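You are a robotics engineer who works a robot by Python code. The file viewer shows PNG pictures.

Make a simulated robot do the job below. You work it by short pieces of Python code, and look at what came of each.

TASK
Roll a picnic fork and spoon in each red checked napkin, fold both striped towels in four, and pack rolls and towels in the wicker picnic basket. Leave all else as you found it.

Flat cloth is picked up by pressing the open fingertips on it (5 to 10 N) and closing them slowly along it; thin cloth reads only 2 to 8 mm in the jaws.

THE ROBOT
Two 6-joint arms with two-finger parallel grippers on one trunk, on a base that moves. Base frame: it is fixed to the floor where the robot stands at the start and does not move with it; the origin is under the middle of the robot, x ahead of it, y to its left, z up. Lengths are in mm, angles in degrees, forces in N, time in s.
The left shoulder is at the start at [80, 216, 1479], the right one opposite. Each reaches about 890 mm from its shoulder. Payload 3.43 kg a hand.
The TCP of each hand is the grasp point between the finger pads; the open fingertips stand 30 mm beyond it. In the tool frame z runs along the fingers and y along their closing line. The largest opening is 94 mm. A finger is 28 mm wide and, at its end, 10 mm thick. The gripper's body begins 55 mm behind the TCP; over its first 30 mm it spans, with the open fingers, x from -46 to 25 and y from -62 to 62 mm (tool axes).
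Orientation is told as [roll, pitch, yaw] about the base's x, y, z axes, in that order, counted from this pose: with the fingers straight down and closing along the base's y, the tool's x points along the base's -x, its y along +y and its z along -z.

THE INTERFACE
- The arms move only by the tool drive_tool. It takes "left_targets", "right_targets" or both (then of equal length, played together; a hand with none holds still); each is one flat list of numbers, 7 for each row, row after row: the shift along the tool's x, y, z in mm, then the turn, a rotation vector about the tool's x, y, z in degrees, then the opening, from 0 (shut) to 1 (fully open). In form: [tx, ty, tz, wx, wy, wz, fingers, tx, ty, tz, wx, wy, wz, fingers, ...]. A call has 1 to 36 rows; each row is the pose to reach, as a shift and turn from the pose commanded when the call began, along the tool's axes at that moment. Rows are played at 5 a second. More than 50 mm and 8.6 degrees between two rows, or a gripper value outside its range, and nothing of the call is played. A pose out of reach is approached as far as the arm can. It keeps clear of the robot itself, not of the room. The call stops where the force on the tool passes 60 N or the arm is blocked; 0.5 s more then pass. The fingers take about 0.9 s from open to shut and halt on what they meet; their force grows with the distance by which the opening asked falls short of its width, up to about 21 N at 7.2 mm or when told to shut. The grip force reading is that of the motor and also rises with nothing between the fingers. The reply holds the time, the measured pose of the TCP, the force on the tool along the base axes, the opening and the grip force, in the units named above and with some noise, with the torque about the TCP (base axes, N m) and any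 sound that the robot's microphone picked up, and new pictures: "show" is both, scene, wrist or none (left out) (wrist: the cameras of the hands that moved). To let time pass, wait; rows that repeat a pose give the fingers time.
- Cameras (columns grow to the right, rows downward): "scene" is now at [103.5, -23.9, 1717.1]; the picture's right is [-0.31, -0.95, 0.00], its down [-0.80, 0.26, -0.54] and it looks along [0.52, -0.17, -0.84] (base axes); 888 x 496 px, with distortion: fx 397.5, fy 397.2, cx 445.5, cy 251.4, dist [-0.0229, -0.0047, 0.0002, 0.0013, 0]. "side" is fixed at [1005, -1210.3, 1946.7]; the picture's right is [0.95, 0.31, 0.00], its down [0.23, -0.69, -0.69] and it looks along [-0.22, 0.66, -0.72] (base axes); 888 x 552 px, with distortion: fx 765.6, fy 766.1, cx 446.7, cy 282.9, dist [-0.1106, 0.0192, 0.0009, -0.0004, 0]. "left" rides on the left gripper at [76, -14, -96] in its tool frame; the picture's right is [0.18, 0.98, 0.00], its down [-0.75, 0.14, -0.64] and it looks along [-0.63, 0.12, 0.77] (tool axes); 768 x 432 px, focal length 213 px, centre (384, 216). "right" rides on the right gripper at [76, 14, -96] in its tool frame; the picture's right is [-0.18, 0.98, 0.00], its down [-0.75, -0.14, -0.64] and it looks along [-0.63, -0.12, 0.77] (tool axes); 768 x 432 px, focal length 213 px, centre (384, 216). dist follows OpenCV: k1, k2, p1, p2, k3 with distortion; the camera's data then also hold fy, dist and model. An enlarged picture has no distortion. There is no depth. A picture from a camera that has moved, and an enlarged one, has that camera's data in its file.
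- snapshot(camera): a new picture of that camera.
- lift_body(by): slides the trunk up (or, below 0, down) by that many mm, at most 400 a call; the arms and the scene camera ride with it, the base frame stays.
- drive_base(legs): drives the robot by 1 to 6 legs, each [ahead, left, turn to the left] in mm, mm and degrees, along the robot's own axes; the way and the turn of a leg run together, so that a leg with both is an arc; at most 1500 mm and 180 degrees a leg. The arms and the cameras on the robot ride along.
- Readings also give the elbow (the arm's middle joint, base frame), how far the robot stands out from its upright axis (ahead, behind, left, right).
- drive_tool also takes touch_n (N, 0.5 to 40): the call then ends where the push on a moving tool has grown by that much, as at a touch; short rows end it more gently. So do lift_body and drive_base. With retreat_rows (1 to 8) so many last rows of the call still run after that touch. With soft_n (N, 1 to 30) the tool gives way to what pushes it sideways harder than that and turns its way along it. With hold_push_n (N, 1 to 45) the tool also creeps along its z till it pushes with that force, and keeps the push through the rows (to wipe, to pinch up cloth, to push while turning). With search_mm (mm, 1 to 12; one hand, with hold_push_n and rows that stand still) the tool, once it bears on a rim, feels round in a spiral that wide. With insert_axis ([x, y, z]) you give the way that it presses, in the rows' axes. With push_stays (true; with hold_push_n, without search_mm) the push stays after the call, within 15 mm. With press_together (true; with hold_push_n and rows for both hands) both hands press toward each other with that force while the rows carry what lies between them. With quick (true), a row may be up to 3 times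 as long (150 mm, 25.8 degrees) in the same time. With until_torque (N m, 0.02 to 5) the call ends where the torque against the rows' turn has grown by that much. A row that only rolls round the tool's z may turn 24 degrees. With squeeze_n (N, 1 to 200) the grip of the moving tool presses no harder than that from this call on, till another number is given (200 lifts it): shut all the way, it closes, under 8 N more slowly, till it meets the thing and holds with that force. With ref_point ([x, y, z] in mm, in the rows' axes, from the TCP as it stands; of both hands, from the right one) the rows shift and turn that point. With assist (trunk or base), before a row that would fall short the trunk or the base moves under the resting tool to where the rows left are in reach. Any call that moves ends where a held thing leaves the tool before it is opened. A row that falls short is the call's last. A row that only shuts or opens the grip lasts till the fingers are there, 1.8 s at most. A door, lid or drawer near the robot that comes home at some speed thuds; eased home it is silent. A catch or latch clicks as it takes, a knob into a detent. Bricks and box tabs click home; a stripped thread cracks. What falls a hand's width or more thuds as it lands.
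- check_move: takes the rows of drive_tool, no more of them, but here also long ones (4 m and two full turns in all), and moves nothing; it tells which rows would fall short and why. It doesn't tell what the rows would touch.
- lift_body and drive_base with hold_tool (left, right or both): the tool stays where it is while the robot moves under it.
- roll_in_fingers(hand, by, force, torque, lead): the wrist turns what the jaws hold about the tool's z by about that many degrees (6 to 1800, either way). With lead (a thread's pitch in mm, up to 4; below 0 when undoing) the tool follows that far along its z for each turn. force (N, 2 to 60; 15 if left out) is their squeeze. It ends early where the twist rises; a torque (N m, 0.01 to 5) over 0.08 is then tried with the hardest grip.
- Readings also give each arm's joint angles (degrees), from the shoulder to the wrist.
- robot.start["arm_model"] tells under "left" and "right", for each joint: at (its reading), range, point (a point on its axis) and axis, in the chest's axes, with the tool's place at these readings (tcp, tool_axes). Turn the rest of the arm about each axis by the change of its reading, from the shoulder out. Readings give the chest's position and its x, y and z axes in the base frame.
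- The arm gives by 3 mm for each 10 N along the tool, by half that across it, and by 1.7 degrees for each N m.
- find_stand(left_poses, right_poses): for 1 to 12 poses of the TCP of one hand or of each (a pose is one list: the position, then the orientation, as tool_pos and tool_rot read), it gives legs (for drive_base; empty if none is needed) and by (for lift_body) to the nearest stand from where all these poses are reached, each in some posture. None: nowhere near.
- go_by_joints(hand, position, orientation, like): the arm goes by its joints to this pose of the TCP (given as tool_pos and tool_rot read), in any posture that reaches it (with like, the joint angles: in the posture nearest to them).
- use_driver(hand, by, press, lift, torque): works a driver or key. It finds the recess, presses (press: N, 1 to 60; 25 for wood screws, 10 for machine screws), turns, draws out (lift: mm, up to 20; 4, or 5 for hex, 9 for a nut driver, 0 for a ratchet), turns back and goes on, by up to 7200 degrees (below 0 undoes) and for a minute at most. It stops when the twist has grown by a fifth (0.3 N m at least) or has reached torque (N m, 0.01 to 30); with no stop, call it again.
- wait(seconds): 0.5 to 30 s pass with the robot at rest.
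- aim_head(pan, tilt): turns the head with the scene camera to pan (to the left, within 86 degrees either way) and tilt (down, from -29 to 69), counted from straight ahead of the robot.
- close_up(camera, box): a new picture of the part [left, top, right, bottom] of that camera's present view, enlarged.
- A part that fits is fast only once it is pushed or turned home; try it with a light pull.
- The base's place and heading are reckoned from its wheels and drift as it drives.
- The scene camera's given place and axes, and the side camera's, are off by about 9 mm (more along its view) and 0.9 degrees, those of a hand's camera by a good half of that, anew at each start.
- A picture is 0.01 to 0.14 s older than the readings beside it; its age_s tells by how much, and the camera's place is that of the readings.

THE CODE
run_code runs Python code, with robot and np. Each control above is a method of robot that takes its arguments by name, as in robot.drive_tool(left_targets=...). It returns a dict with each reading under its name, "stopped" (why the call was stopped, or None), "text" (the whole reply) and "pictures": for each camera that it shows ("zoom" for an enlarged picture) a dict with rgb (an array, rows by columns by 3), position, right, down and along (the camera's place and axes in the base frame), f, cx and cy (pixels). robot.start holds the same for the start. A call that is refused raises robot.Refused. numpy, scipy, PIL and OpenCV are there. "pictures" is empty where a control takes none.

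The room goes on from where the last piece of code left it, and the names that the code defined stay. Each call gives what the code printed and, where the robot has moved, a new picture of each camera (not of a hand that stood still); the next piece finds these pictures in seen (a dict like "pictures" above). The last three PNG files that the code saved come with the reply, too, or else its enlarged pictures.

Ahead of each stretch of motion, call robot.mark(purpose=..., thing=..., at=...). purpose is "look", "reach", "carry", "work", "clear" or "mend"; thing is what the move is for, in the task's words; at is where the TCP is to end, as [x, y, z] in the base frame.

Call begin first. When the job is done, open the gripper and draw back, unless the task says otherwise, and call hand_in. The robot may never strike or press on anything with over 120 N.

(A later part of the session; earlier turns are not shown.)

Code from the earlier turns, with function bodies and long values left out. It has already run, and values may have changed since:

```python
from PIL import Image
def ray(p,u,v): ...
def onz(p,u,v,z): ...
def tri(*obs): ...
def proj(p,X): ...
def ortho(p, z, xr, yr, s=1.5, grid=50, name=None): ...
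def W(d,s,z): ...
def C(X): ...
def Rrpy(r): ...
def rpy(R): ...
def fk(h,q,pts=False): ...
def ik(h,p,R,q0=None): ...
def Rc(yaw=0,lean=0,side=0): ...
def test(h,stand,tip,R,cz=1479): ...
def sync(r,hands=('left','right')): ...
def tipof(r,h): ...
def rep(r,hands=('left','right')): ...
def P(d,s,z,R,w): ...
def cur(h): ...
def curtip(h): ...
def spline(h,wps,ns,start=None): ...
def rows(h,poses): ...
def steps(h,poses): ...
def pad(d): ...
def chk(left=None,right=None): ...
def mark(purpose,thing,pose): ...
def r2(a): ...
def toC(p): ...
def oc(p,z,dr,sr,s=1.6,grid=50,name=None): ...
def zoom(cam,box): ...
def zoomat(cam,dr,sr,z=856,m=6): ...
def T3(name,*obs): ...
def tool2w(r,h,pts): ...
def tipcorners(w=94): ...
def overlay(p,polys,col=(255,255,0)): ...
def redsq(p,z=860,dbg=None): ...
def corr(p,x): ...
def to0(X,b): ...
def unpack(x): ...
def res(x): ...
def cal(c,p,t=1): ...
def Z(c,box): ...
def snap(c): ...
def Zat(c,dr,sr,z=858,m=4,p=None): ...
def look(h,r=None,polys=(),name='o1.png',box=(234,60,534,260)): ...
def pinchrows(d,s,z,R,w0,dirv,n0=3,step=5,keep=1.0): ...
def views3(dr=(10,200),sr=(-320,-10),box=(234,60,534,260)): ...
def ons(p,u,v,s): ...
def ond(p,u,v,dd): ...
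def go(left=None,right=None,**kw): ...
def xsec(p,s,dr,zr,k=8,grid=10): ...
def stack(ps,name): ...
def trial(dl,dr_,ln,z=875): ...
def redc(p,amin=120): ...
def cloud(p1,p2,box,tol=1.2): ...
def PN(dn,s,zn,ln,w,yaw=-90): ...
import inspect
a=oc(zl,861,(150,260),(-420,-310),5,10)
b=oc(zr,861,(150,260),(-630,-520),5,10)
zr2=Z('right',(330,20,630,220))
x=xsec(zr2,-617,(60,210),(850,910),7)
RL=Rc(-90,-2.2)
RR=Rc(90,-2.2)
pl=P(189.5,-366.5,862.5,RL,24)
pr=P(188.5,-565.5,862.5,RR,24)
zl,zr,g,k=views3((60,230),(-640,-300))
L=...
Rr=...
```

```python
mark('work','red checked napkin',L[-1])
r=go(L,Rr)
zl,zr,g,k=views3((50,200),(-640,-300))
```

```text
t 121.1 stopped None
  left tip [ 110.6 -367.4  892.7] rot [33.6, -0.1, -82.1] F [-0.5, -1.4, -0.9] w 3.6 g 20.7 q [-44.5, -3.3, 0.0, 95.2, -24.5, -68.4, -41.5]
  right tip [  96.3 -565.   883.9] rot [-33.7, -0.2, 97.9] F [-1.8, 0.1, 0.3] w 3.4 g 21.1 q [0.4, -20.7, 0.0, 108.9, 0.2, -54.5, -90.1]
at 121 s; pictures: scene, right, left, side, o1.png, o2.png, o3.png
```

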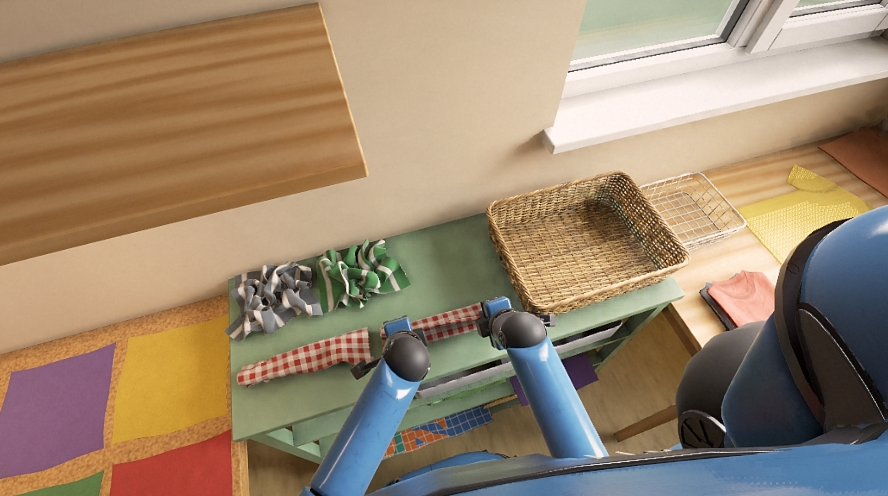

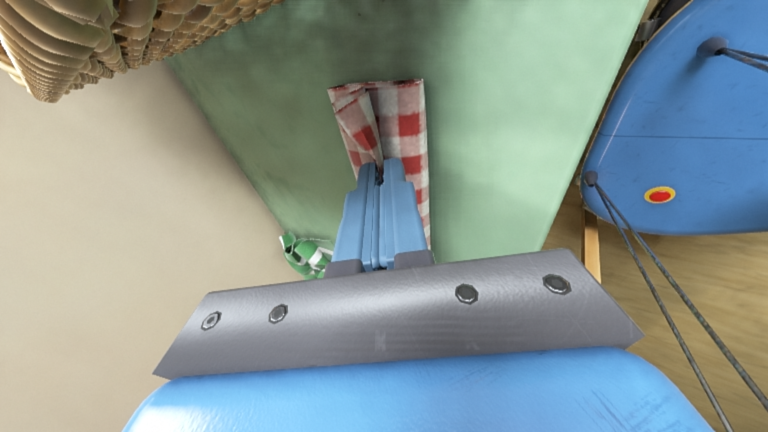

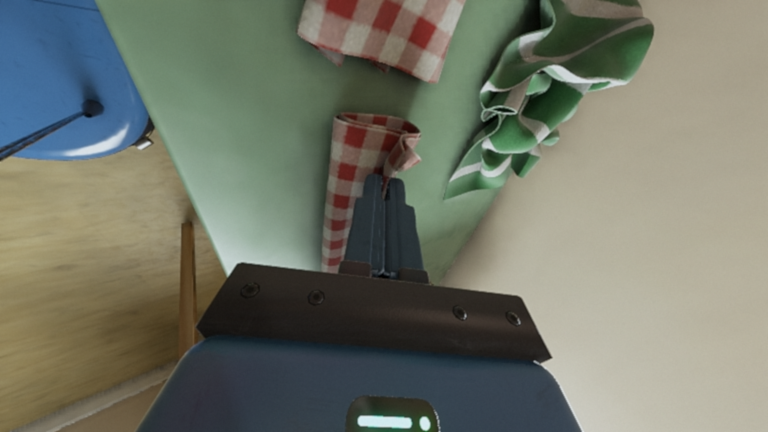

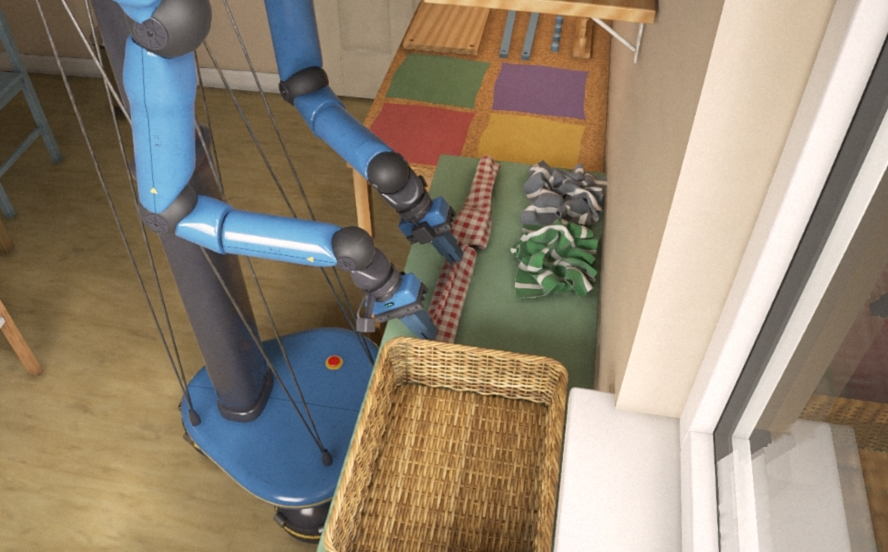

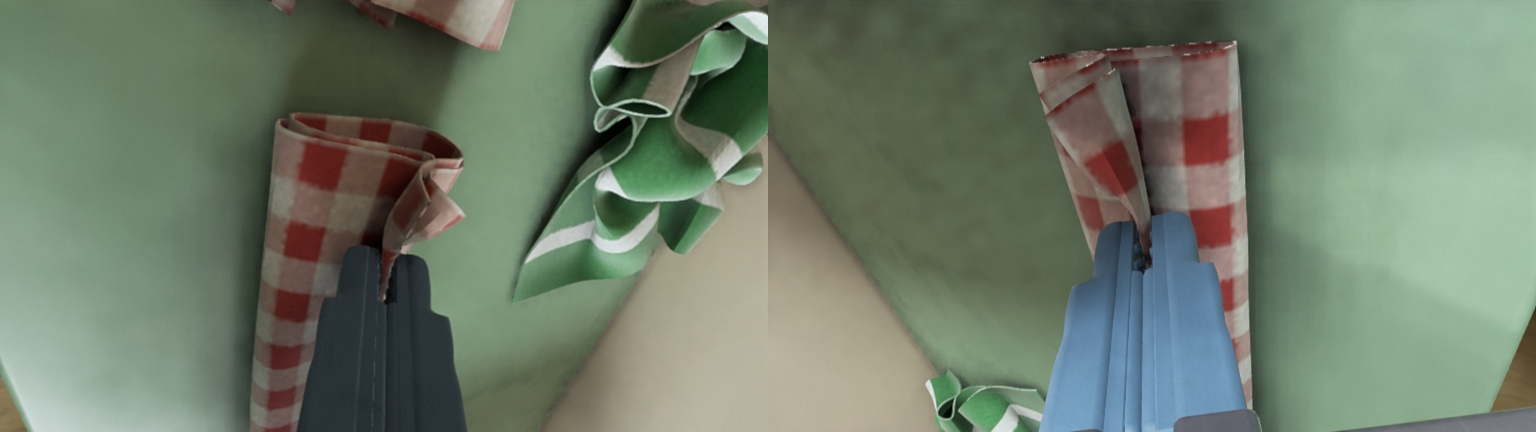

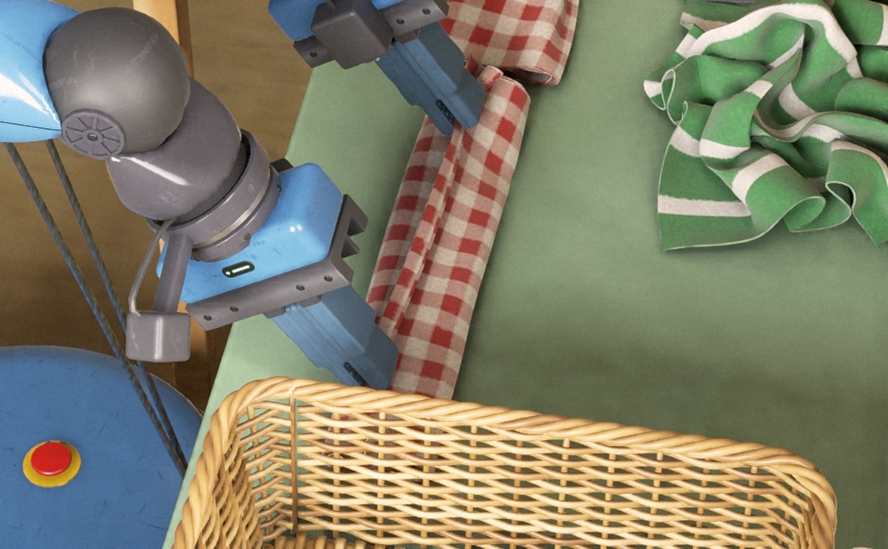

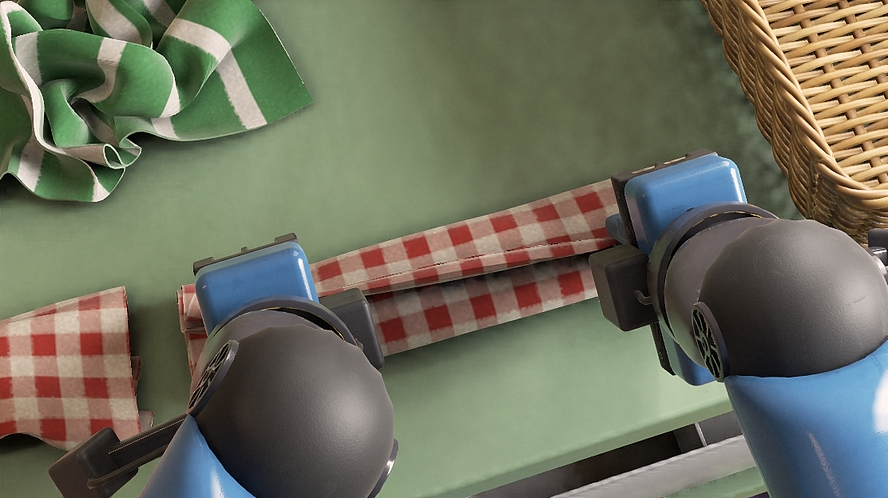

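```python
a=oc(k,872,(50,170),(-640,-300),3.5,10);b=oc(g,872,(50,170),(-640,-300),3.5,10)
Image.fromarray(np.vstack([a,b])).save('o1.png')
zl2=Z('left',(314,95,464,205));zr2=Z('right',(304,65,454,185))
Image.fromarray(zl2['rgb']).save('o2.png');Image.fromarray(zr2['rgb']).save('o3.png')
for u,v in [(276,122),(293,116),(463,160),(465,215),(435,165)]: print(u,v,[C(onz(zl,u,v,z)) for z in (865,875,885)])
for u,v in [(1031-768,62),(1237-768,42),(1115-768,68)]: print(u,v,[C(onz(zr,u,v,z)) for z in (865,875,885)])
```

```text
276 122 [array([  84.6, -326. ,  865. ]), array([  80.3, -322.7,  875. ]), array([  75.9, -319.5,  885. ])]
293 116 [array([  89.5, -324.3,  865. ]), array([  84.7, -321.2,  875. ]), array([  80. , -318.1,  885. ])]
463 160 [array([ 158.9, -338.1,  865. ]), array([ 148.5, -333.9,  875. ]), array([ 138.2, -329.7,  885. ])]
465 215 [array([ 169.5, -361.4,  865. ]), array([ 158.3, -355.3,  875. ]), array([ 147.1, -349.2,  885. ])]
435 165 [array([ 145.8, -339.6,  865. ]), array([ 136.5, -335.3,  875. ]), array([ 127.2, -330.9,  885. ])]
263 62 [array([ 141.4, -614.5,  865. ]), array([ 130.5, -616.2,  875. ]), array([ 119.6, -617.9,  885. ])]
469 42 [array([  74.9, -613.8,  865. ]), array([  70.1, -615.6,  875. ]), array([  65.2, -617.3,  885. ])]
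347 68 [array([ 110.6, -610.9,  865. ]), array([ 102.5, -613. ,  875. ]), array([  94.4, -615. ,  885. ])]
at 121 s; pictures: o1.png, o2.png, o3.png
```

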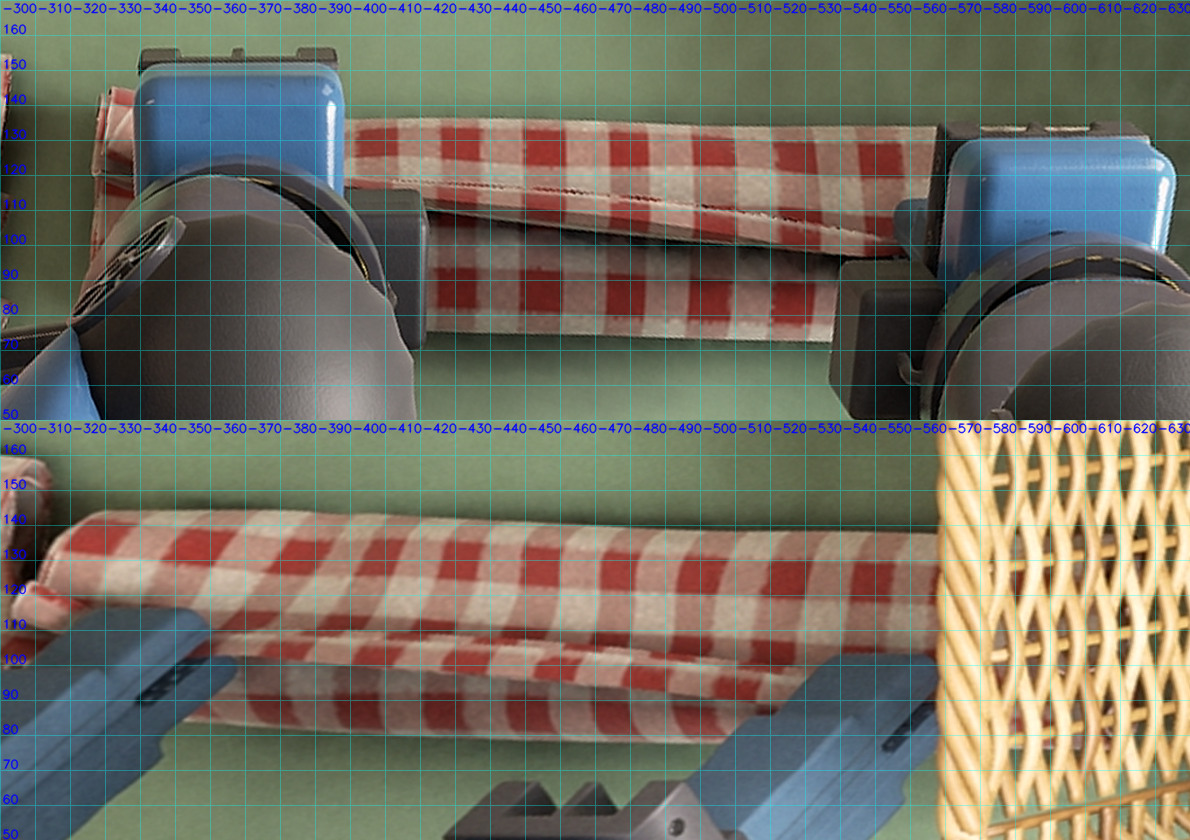

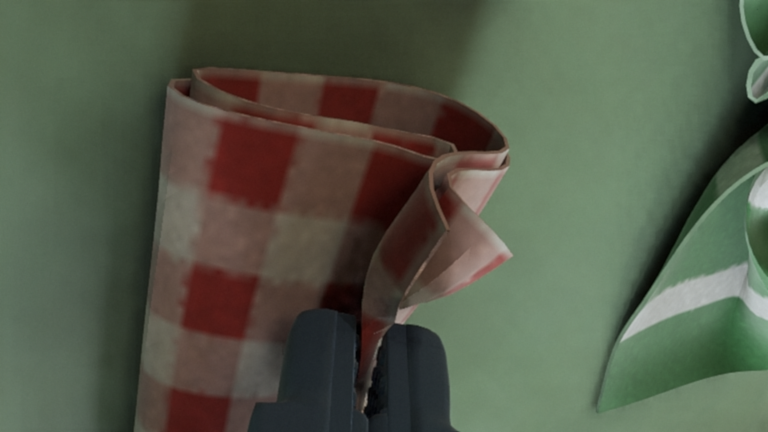

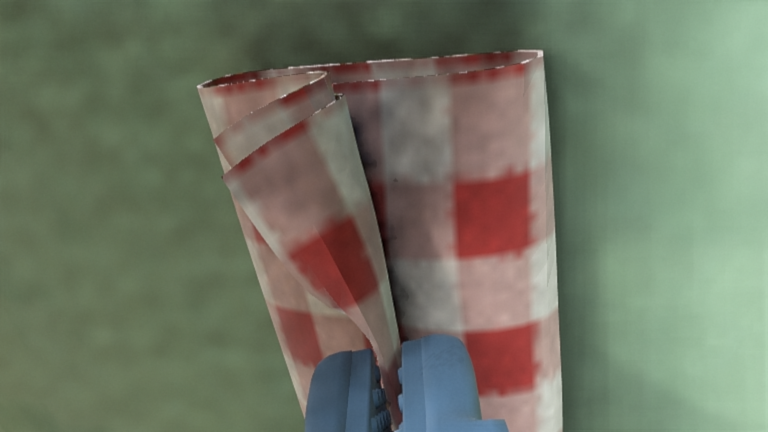

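```python
sl,sr_=-367.5,-565
L=spline('left',[PN(89,sl,883,35,0)],[3]);Rr=spline('right',[PN(74,sr_,874,37,0,90)],[3])
L+= [PN(89,sl,883,35,12)];Rr+=[PN(74,sr_,874,37,12,90)]
L+= [PN(87,sl,883,35,12)];Rr+=[PN(72,sr_,873,37,12,90)]
L+=spline('left',[PN(70,sl,875,32,12),PN(54,sl,869,29,12),PN(44,sl,885,24,12)],[3,3,2],start=L[-1])
Rr+=spline('right',[PN(59,sr_,866,36,12,90),PN(46,sr_,865,34,12,90),PN(38,sr_,882,28,12,90)],[3,3,2],start=Rr[-1])
c=chk(L,Rr)
```

```text
{'left': (13, (np.float64(11.3), np.float64(2.5))), 'right': (13, (np.float64(11.5), np.float64(3.0)))} every row is in reach
at 121 s; pictures: scene, side
```

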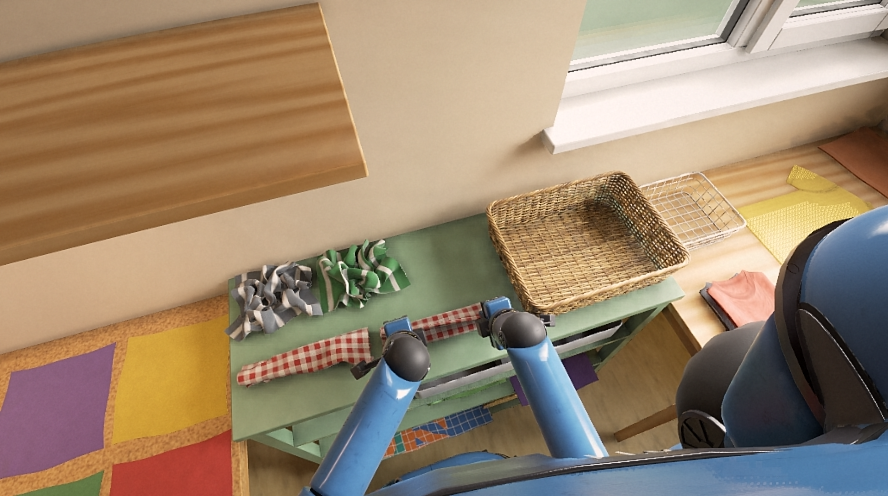

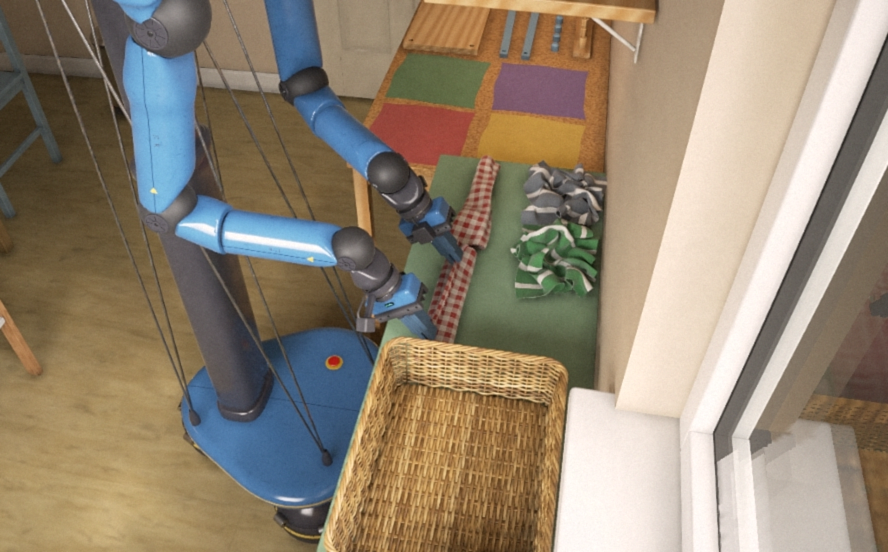

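```python
mark('work','red checked napkin',L[2])
r=go(L[:3],Rr[:3])
zl,zr,g,k=views3((50,200),(-640,-300),box=(284,60,484,220))
a=oc(k,872,(50,170),(-640,-300),3.5,10);b=oc(g,872,(50,170),(-640,-300),3.5,10)
Image.fromarray(np.vstack([a,b])).save('o3.png')
```

```text
t 122.3 stopped None
  left tip [  96.6 -367.2  889.4] rot [34.6, 0.0, -82.2] F [0.5, -2.0, -1.4] w 3.6 g 21.2 q [-46.6, -5.2, 0.0, 96.1, -26.3, -67.7, -38.8]
  right tip [  82.1 -565.2  880.3] rot [-36.7, 0.1, 98.0] F [-0.7, 0.6, 0.0] w 3.4 g 20.8 q [0.3, -24.2, 0.0, 109.2, -0.1, -48.3, -90.0]
at 123 s; pictures: scene, right, left, side, o1.png, o2.png, o3.png
```

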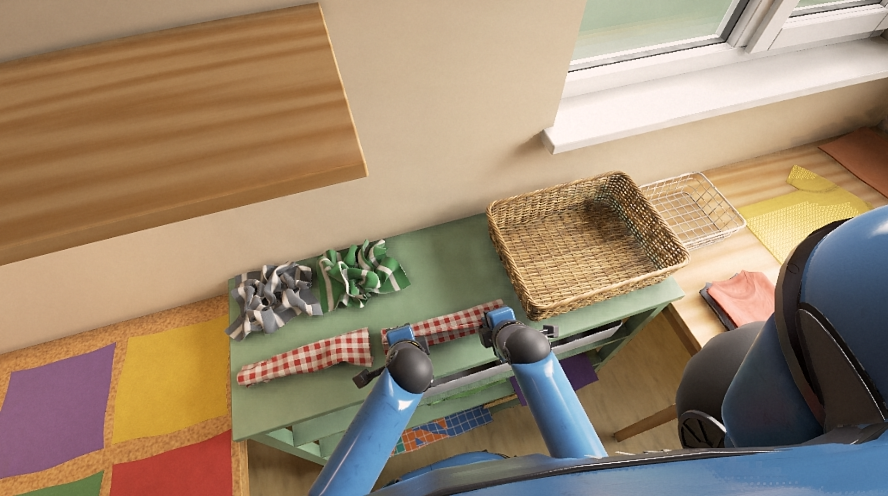

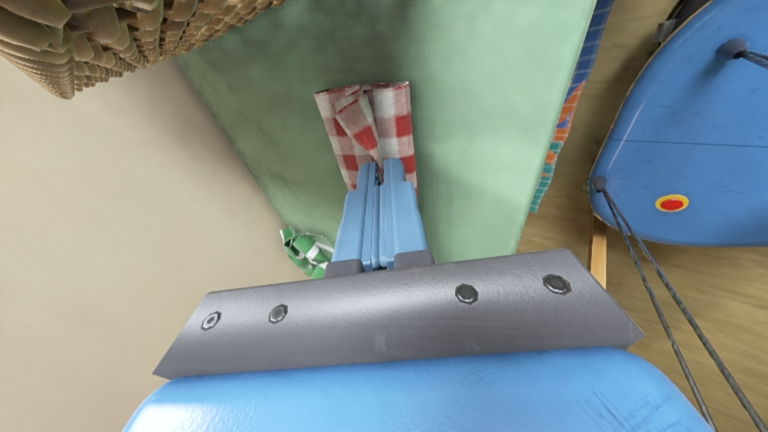

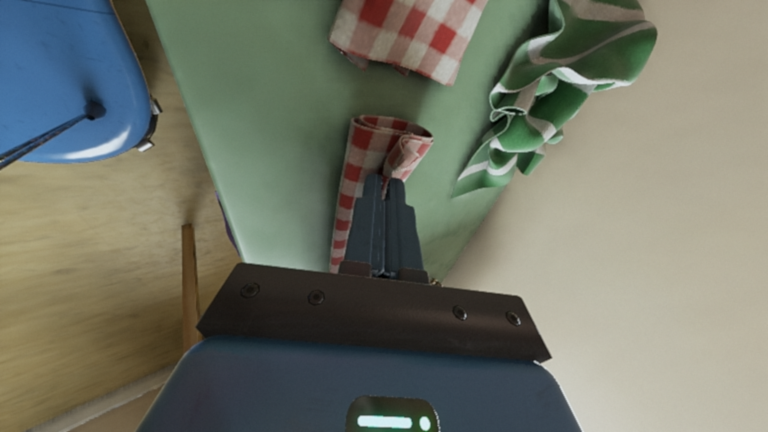

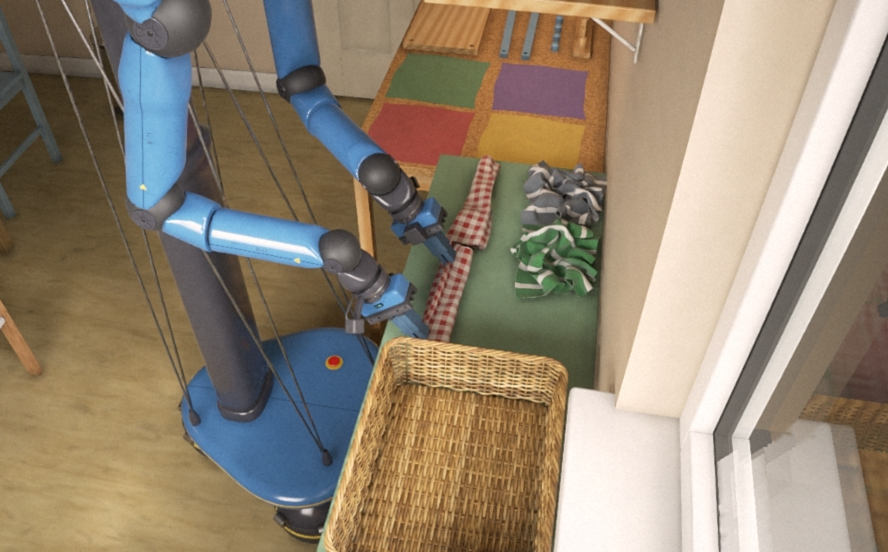

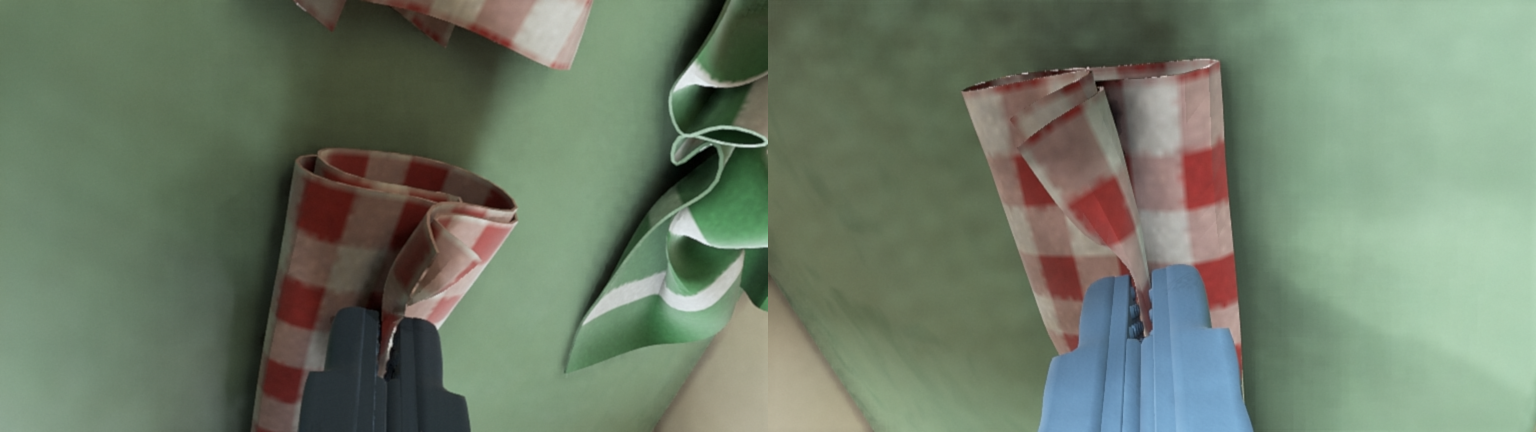

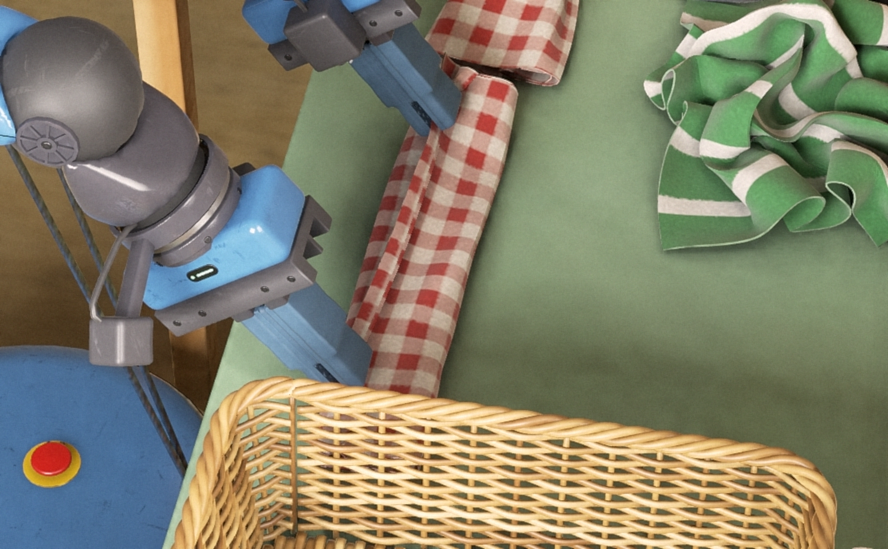

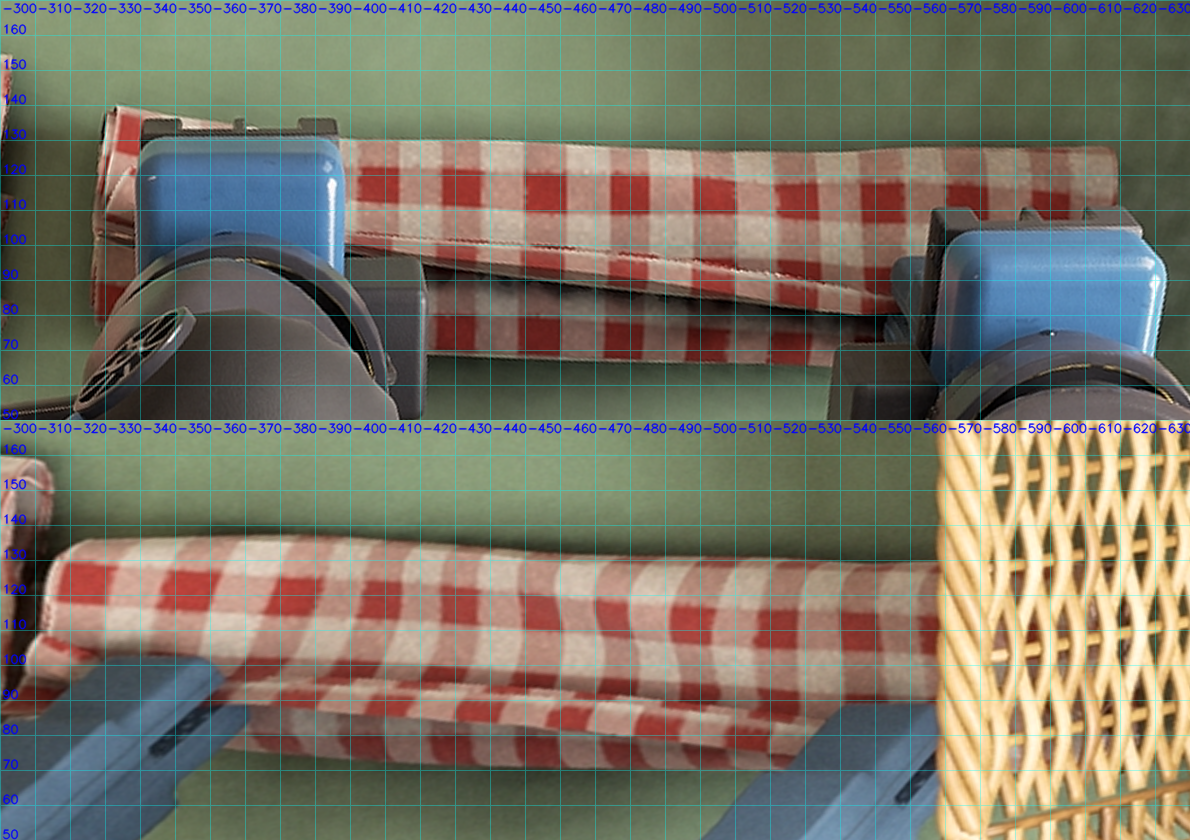

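```python
import time
S=robot.start['pictures'];print(S.keys())
Image.fromarray(S['scene']['rgb']).save('o1.png');Image.fromarray(S['side']['rgb']).save('o2.png')
import glob,os
print([(f,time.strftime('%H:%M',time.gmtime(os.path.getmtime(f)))) for f in sorted(glob.glob('*.png'),key=os.path.getmtime)][:80])
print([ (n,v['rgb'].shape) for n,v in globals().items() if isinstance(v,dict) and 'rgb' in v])
print(robot.start['text'][:3000])
```

```text
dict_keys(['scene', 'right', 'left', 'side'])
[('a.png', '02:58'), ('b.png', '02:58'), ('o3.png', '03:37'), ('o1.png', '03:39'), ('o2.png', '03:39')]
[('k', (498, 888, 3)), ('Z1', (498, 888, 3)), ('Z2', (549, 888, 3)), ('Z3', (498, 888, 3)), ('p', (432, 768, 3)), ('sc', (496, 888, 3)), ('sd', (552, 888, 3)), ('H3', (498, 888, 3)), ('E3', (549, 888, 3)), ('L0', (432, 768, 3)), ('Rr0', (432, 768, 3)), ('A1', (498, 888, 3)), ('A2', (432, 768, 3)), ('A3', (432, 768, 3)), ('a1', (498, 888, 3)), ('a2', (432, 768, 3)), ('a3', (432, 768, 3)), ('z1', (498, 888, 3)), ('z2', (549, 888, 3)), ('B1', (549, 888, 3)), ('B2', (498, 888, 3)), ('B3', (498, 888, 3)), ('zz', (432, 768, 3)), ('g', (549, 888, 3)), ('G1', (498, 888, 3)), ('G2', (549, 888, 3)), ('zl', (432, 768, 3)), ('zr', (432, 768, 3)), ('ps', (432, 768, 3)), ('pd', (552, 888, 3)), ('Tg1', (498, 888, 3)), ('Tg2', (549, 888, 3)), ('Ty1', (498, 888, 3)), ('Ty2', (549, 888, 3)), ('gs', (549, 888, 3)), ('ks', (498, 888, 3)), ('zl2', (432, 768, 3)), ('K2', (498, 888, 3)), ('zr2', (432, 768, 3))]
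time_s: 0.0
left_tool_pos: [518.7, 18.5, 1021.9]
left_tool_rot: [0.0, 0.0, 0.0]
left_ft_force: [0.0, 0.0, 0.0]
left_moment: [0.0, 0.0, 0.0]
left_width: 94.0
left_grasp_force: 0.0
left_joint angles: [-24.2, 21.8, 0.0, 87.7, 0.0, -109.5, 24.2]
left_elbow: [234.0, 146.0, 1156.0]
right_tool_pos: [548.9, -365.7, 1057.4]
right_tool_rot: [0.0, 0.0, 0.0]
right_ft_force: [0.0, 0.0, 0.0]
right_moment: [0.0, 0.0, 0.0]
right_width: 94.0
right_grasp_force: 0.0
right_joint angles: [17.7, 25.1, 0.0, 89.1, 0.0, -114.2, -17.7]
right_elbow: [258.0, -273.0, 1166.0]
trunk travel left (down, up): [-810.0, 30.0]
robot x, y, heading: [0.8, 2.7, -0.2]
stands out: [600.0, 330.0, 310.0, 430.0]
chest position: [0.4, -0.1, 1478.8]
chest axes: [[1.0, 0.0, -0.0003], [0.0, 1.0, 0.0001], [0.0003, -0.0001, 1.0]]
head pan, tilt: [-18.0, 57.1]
at 123 s; pictures: o1.png, o2.png
```

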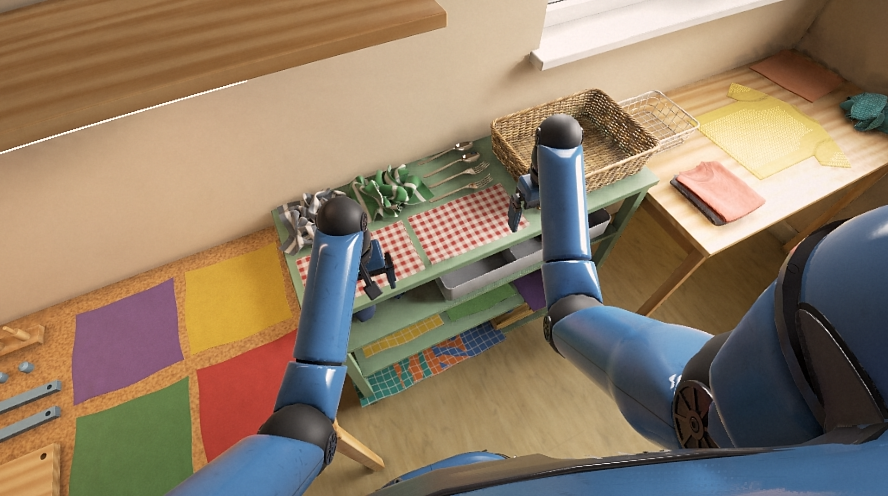

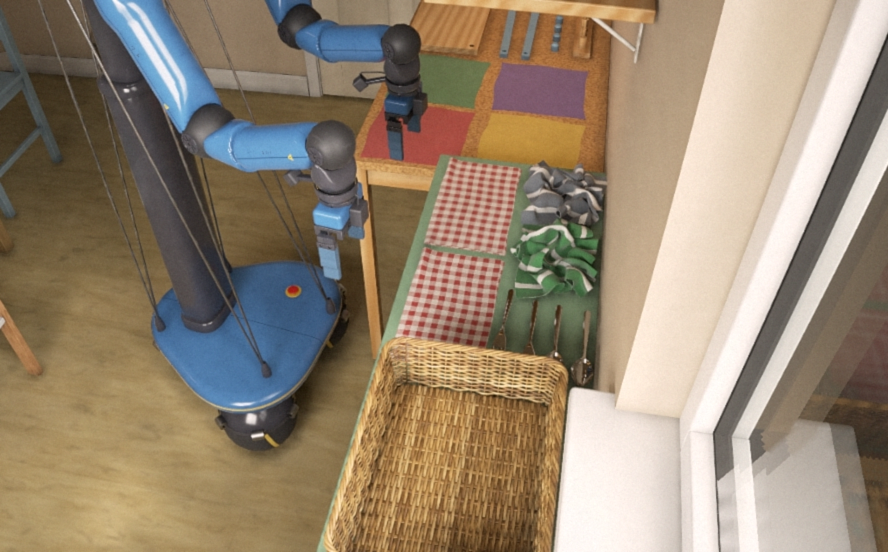

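```python
sl,sr_=-367.5,-565
L=spline('left',[P(125,sl,899,Rc(-90,24),0),P(153,sl,894,Rc(-90,12),0),P(174,sl,877,Rc(-90,3),0),P(185,sl,864.5,Rc(-90,1),0)],[3,2,2,2])
Rr=spline('right',[P(115,sr_,894,Rc(90,24),0),P(147,sr_,892,Rc(90,12),0),P(172,sr_,877,Rc(90,3),0),P(184,sr_,864.5,Rc(90,1),0)],[3,2,2,2])
mark('mend','red checked napkin',L[-1])
r=go(L,Rr)
zl,zr,g,k=views3((50,230),(-640,-300))
```

```text
t 124.7 stopped None
  left tip [ 184.6 -367.1  864.3] rot [0.4, 0.1, -82.0] F [-0.9, -0.6, -1.4] w 3.5 g 21.1 q [-28.2, 25.2, 0.0, 59.4, -0.3, -84.2, -62.1]
  right tip [ 184.3 -564.9  864. ] rot [-0.8, 0.1, 98.0] F [-1.9, -0.6, -0.3] w 3.2 g 21.0 q [0.3, 13.3, 0.0, 76.9, -0.1, -89.5, -90.0]
at 125 s; pictures: scene, right, left, side, o1.png, o2.png, o3.png
```

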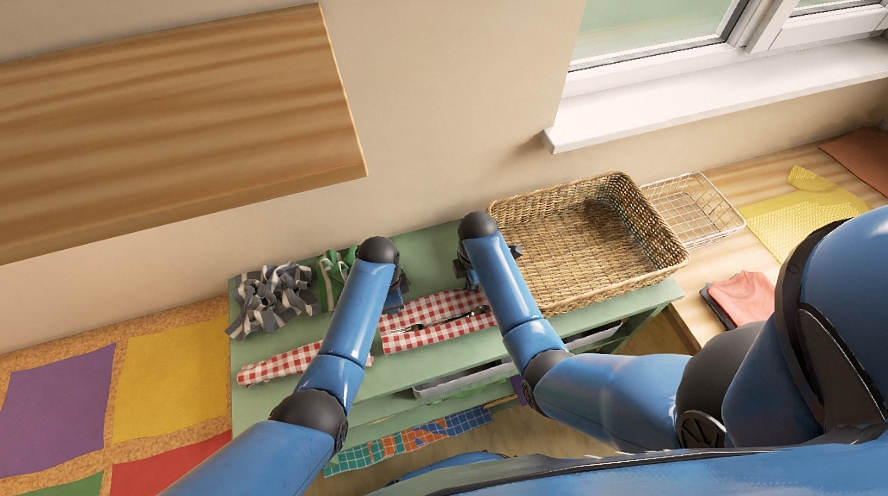

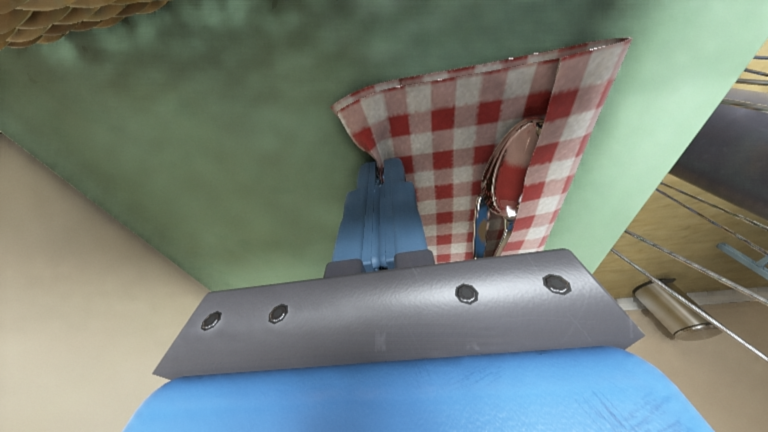

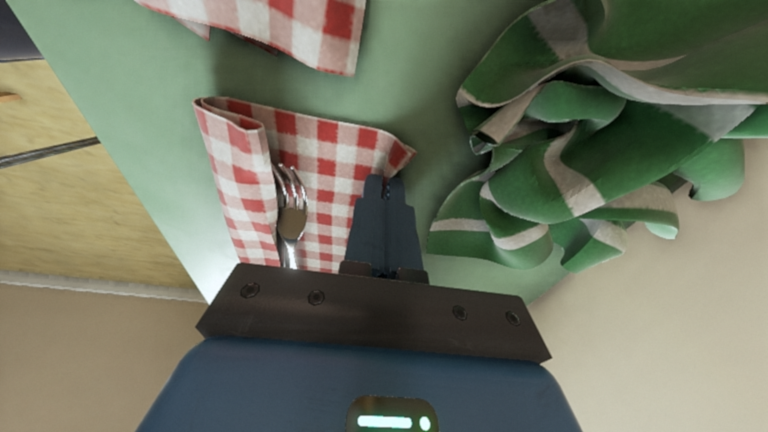

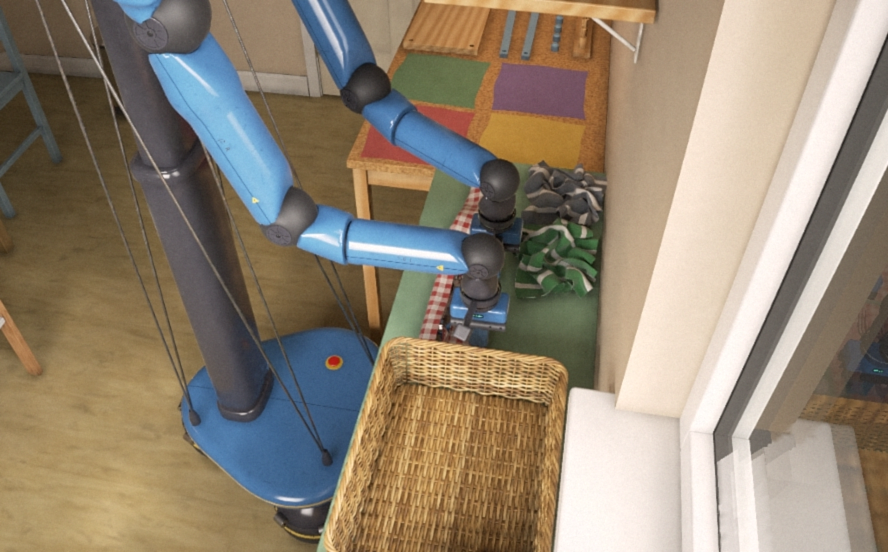

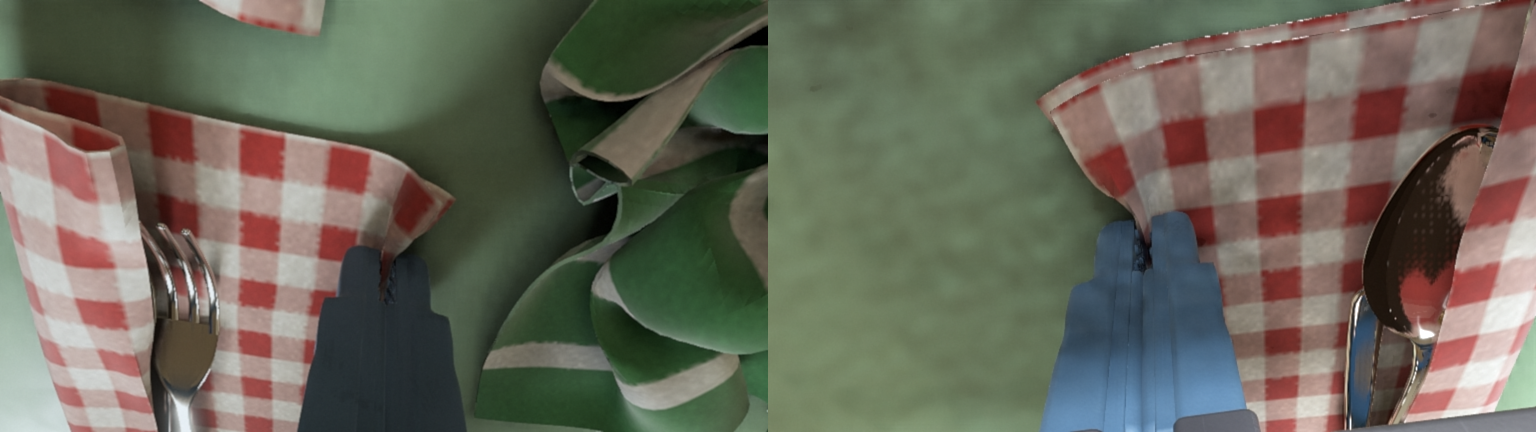

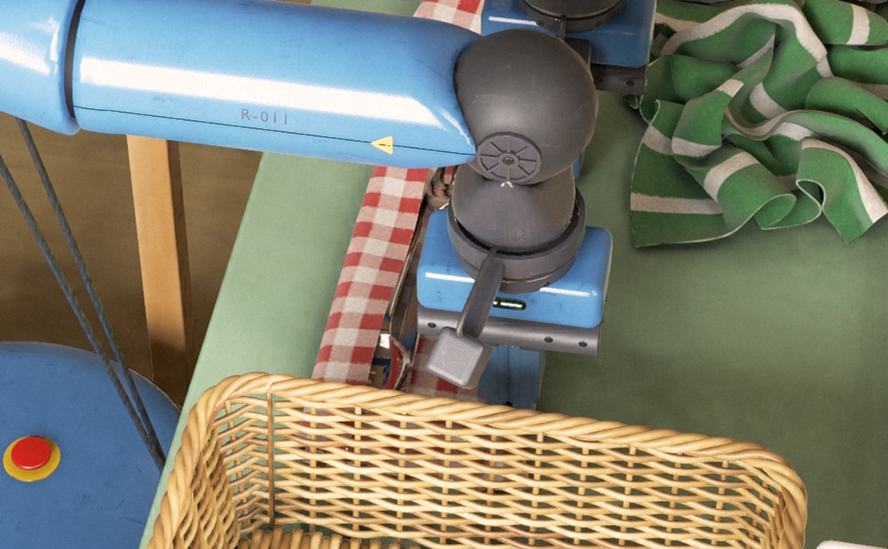

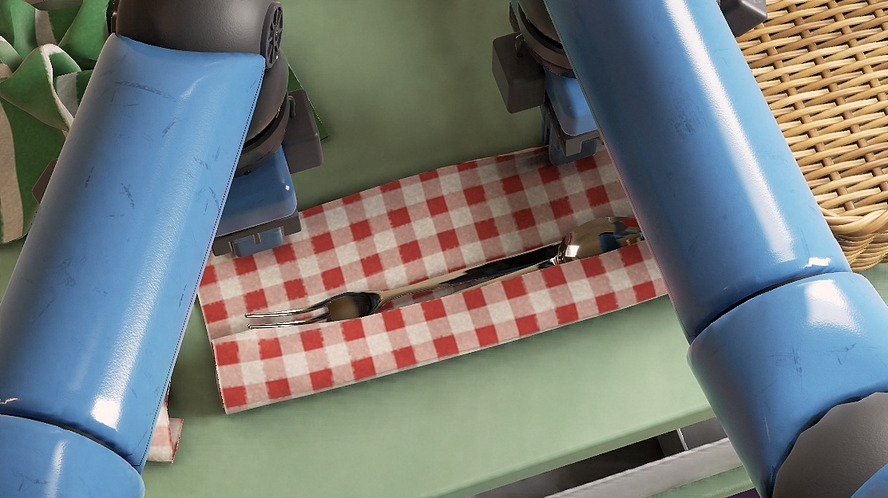

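```python
L=[P(189,sl,864.5,Rc(-90,1),12),P(189,sl,864.5,Rc(-90,1),12),P(190,sl,864.5,Rc(-90,1),12)]
Rr=[P(188,sr_,864.5,Rc(90,1),12),P(188,sr_,864.5,Rc(90,1),12),P(189,sr_,864.5,Rc(90,1),12)]
L+=spline('left',[P(207,sl,864.5,Rc(-90,1),12),P(204,sl+2,882,Rc(-90,1),14),P(188,-350,915,Rc(-90,0),24)],[3,2,4],start=L[-1])
Rr+=spline('right',[P(208,sr_,864.5,Rc(90,1),12),P(204,-558,885,Rc(90,1),16),P(135,-472,905,Rc(90,0),40)],[3,2,4],start=Rr[-1])
mark('clear','red checked napkin',Rr[-1])
r=go(L,Rr)
zl,zr,g,k=views3((50,230),(-640,-300),box=(234,40,534,260))
```

```text
t 128.0 stopped None
  left tip [ 188.  -349.8  914.2] rot [-0.4, -0.2, -82.0] F [-0.5, -0.5, -1.5] w 25.0 g 0.0 q [-25.9, 23.4, 0.0, 71.2, 0.4, -94.9, -64.4]
  right tip [ 135.7 -473.   904.2] rot [0.3, -0.1, 97.9] F [0.6, 0.6, 0.2] w 39.9 g 0.2 q [-12.9, 7.5, 0.0, 91.8, 0.1, -99.6, -76.7]
at 128 s; pictures: scene, right, left, side, o1.png, o2.png, o3.png
```

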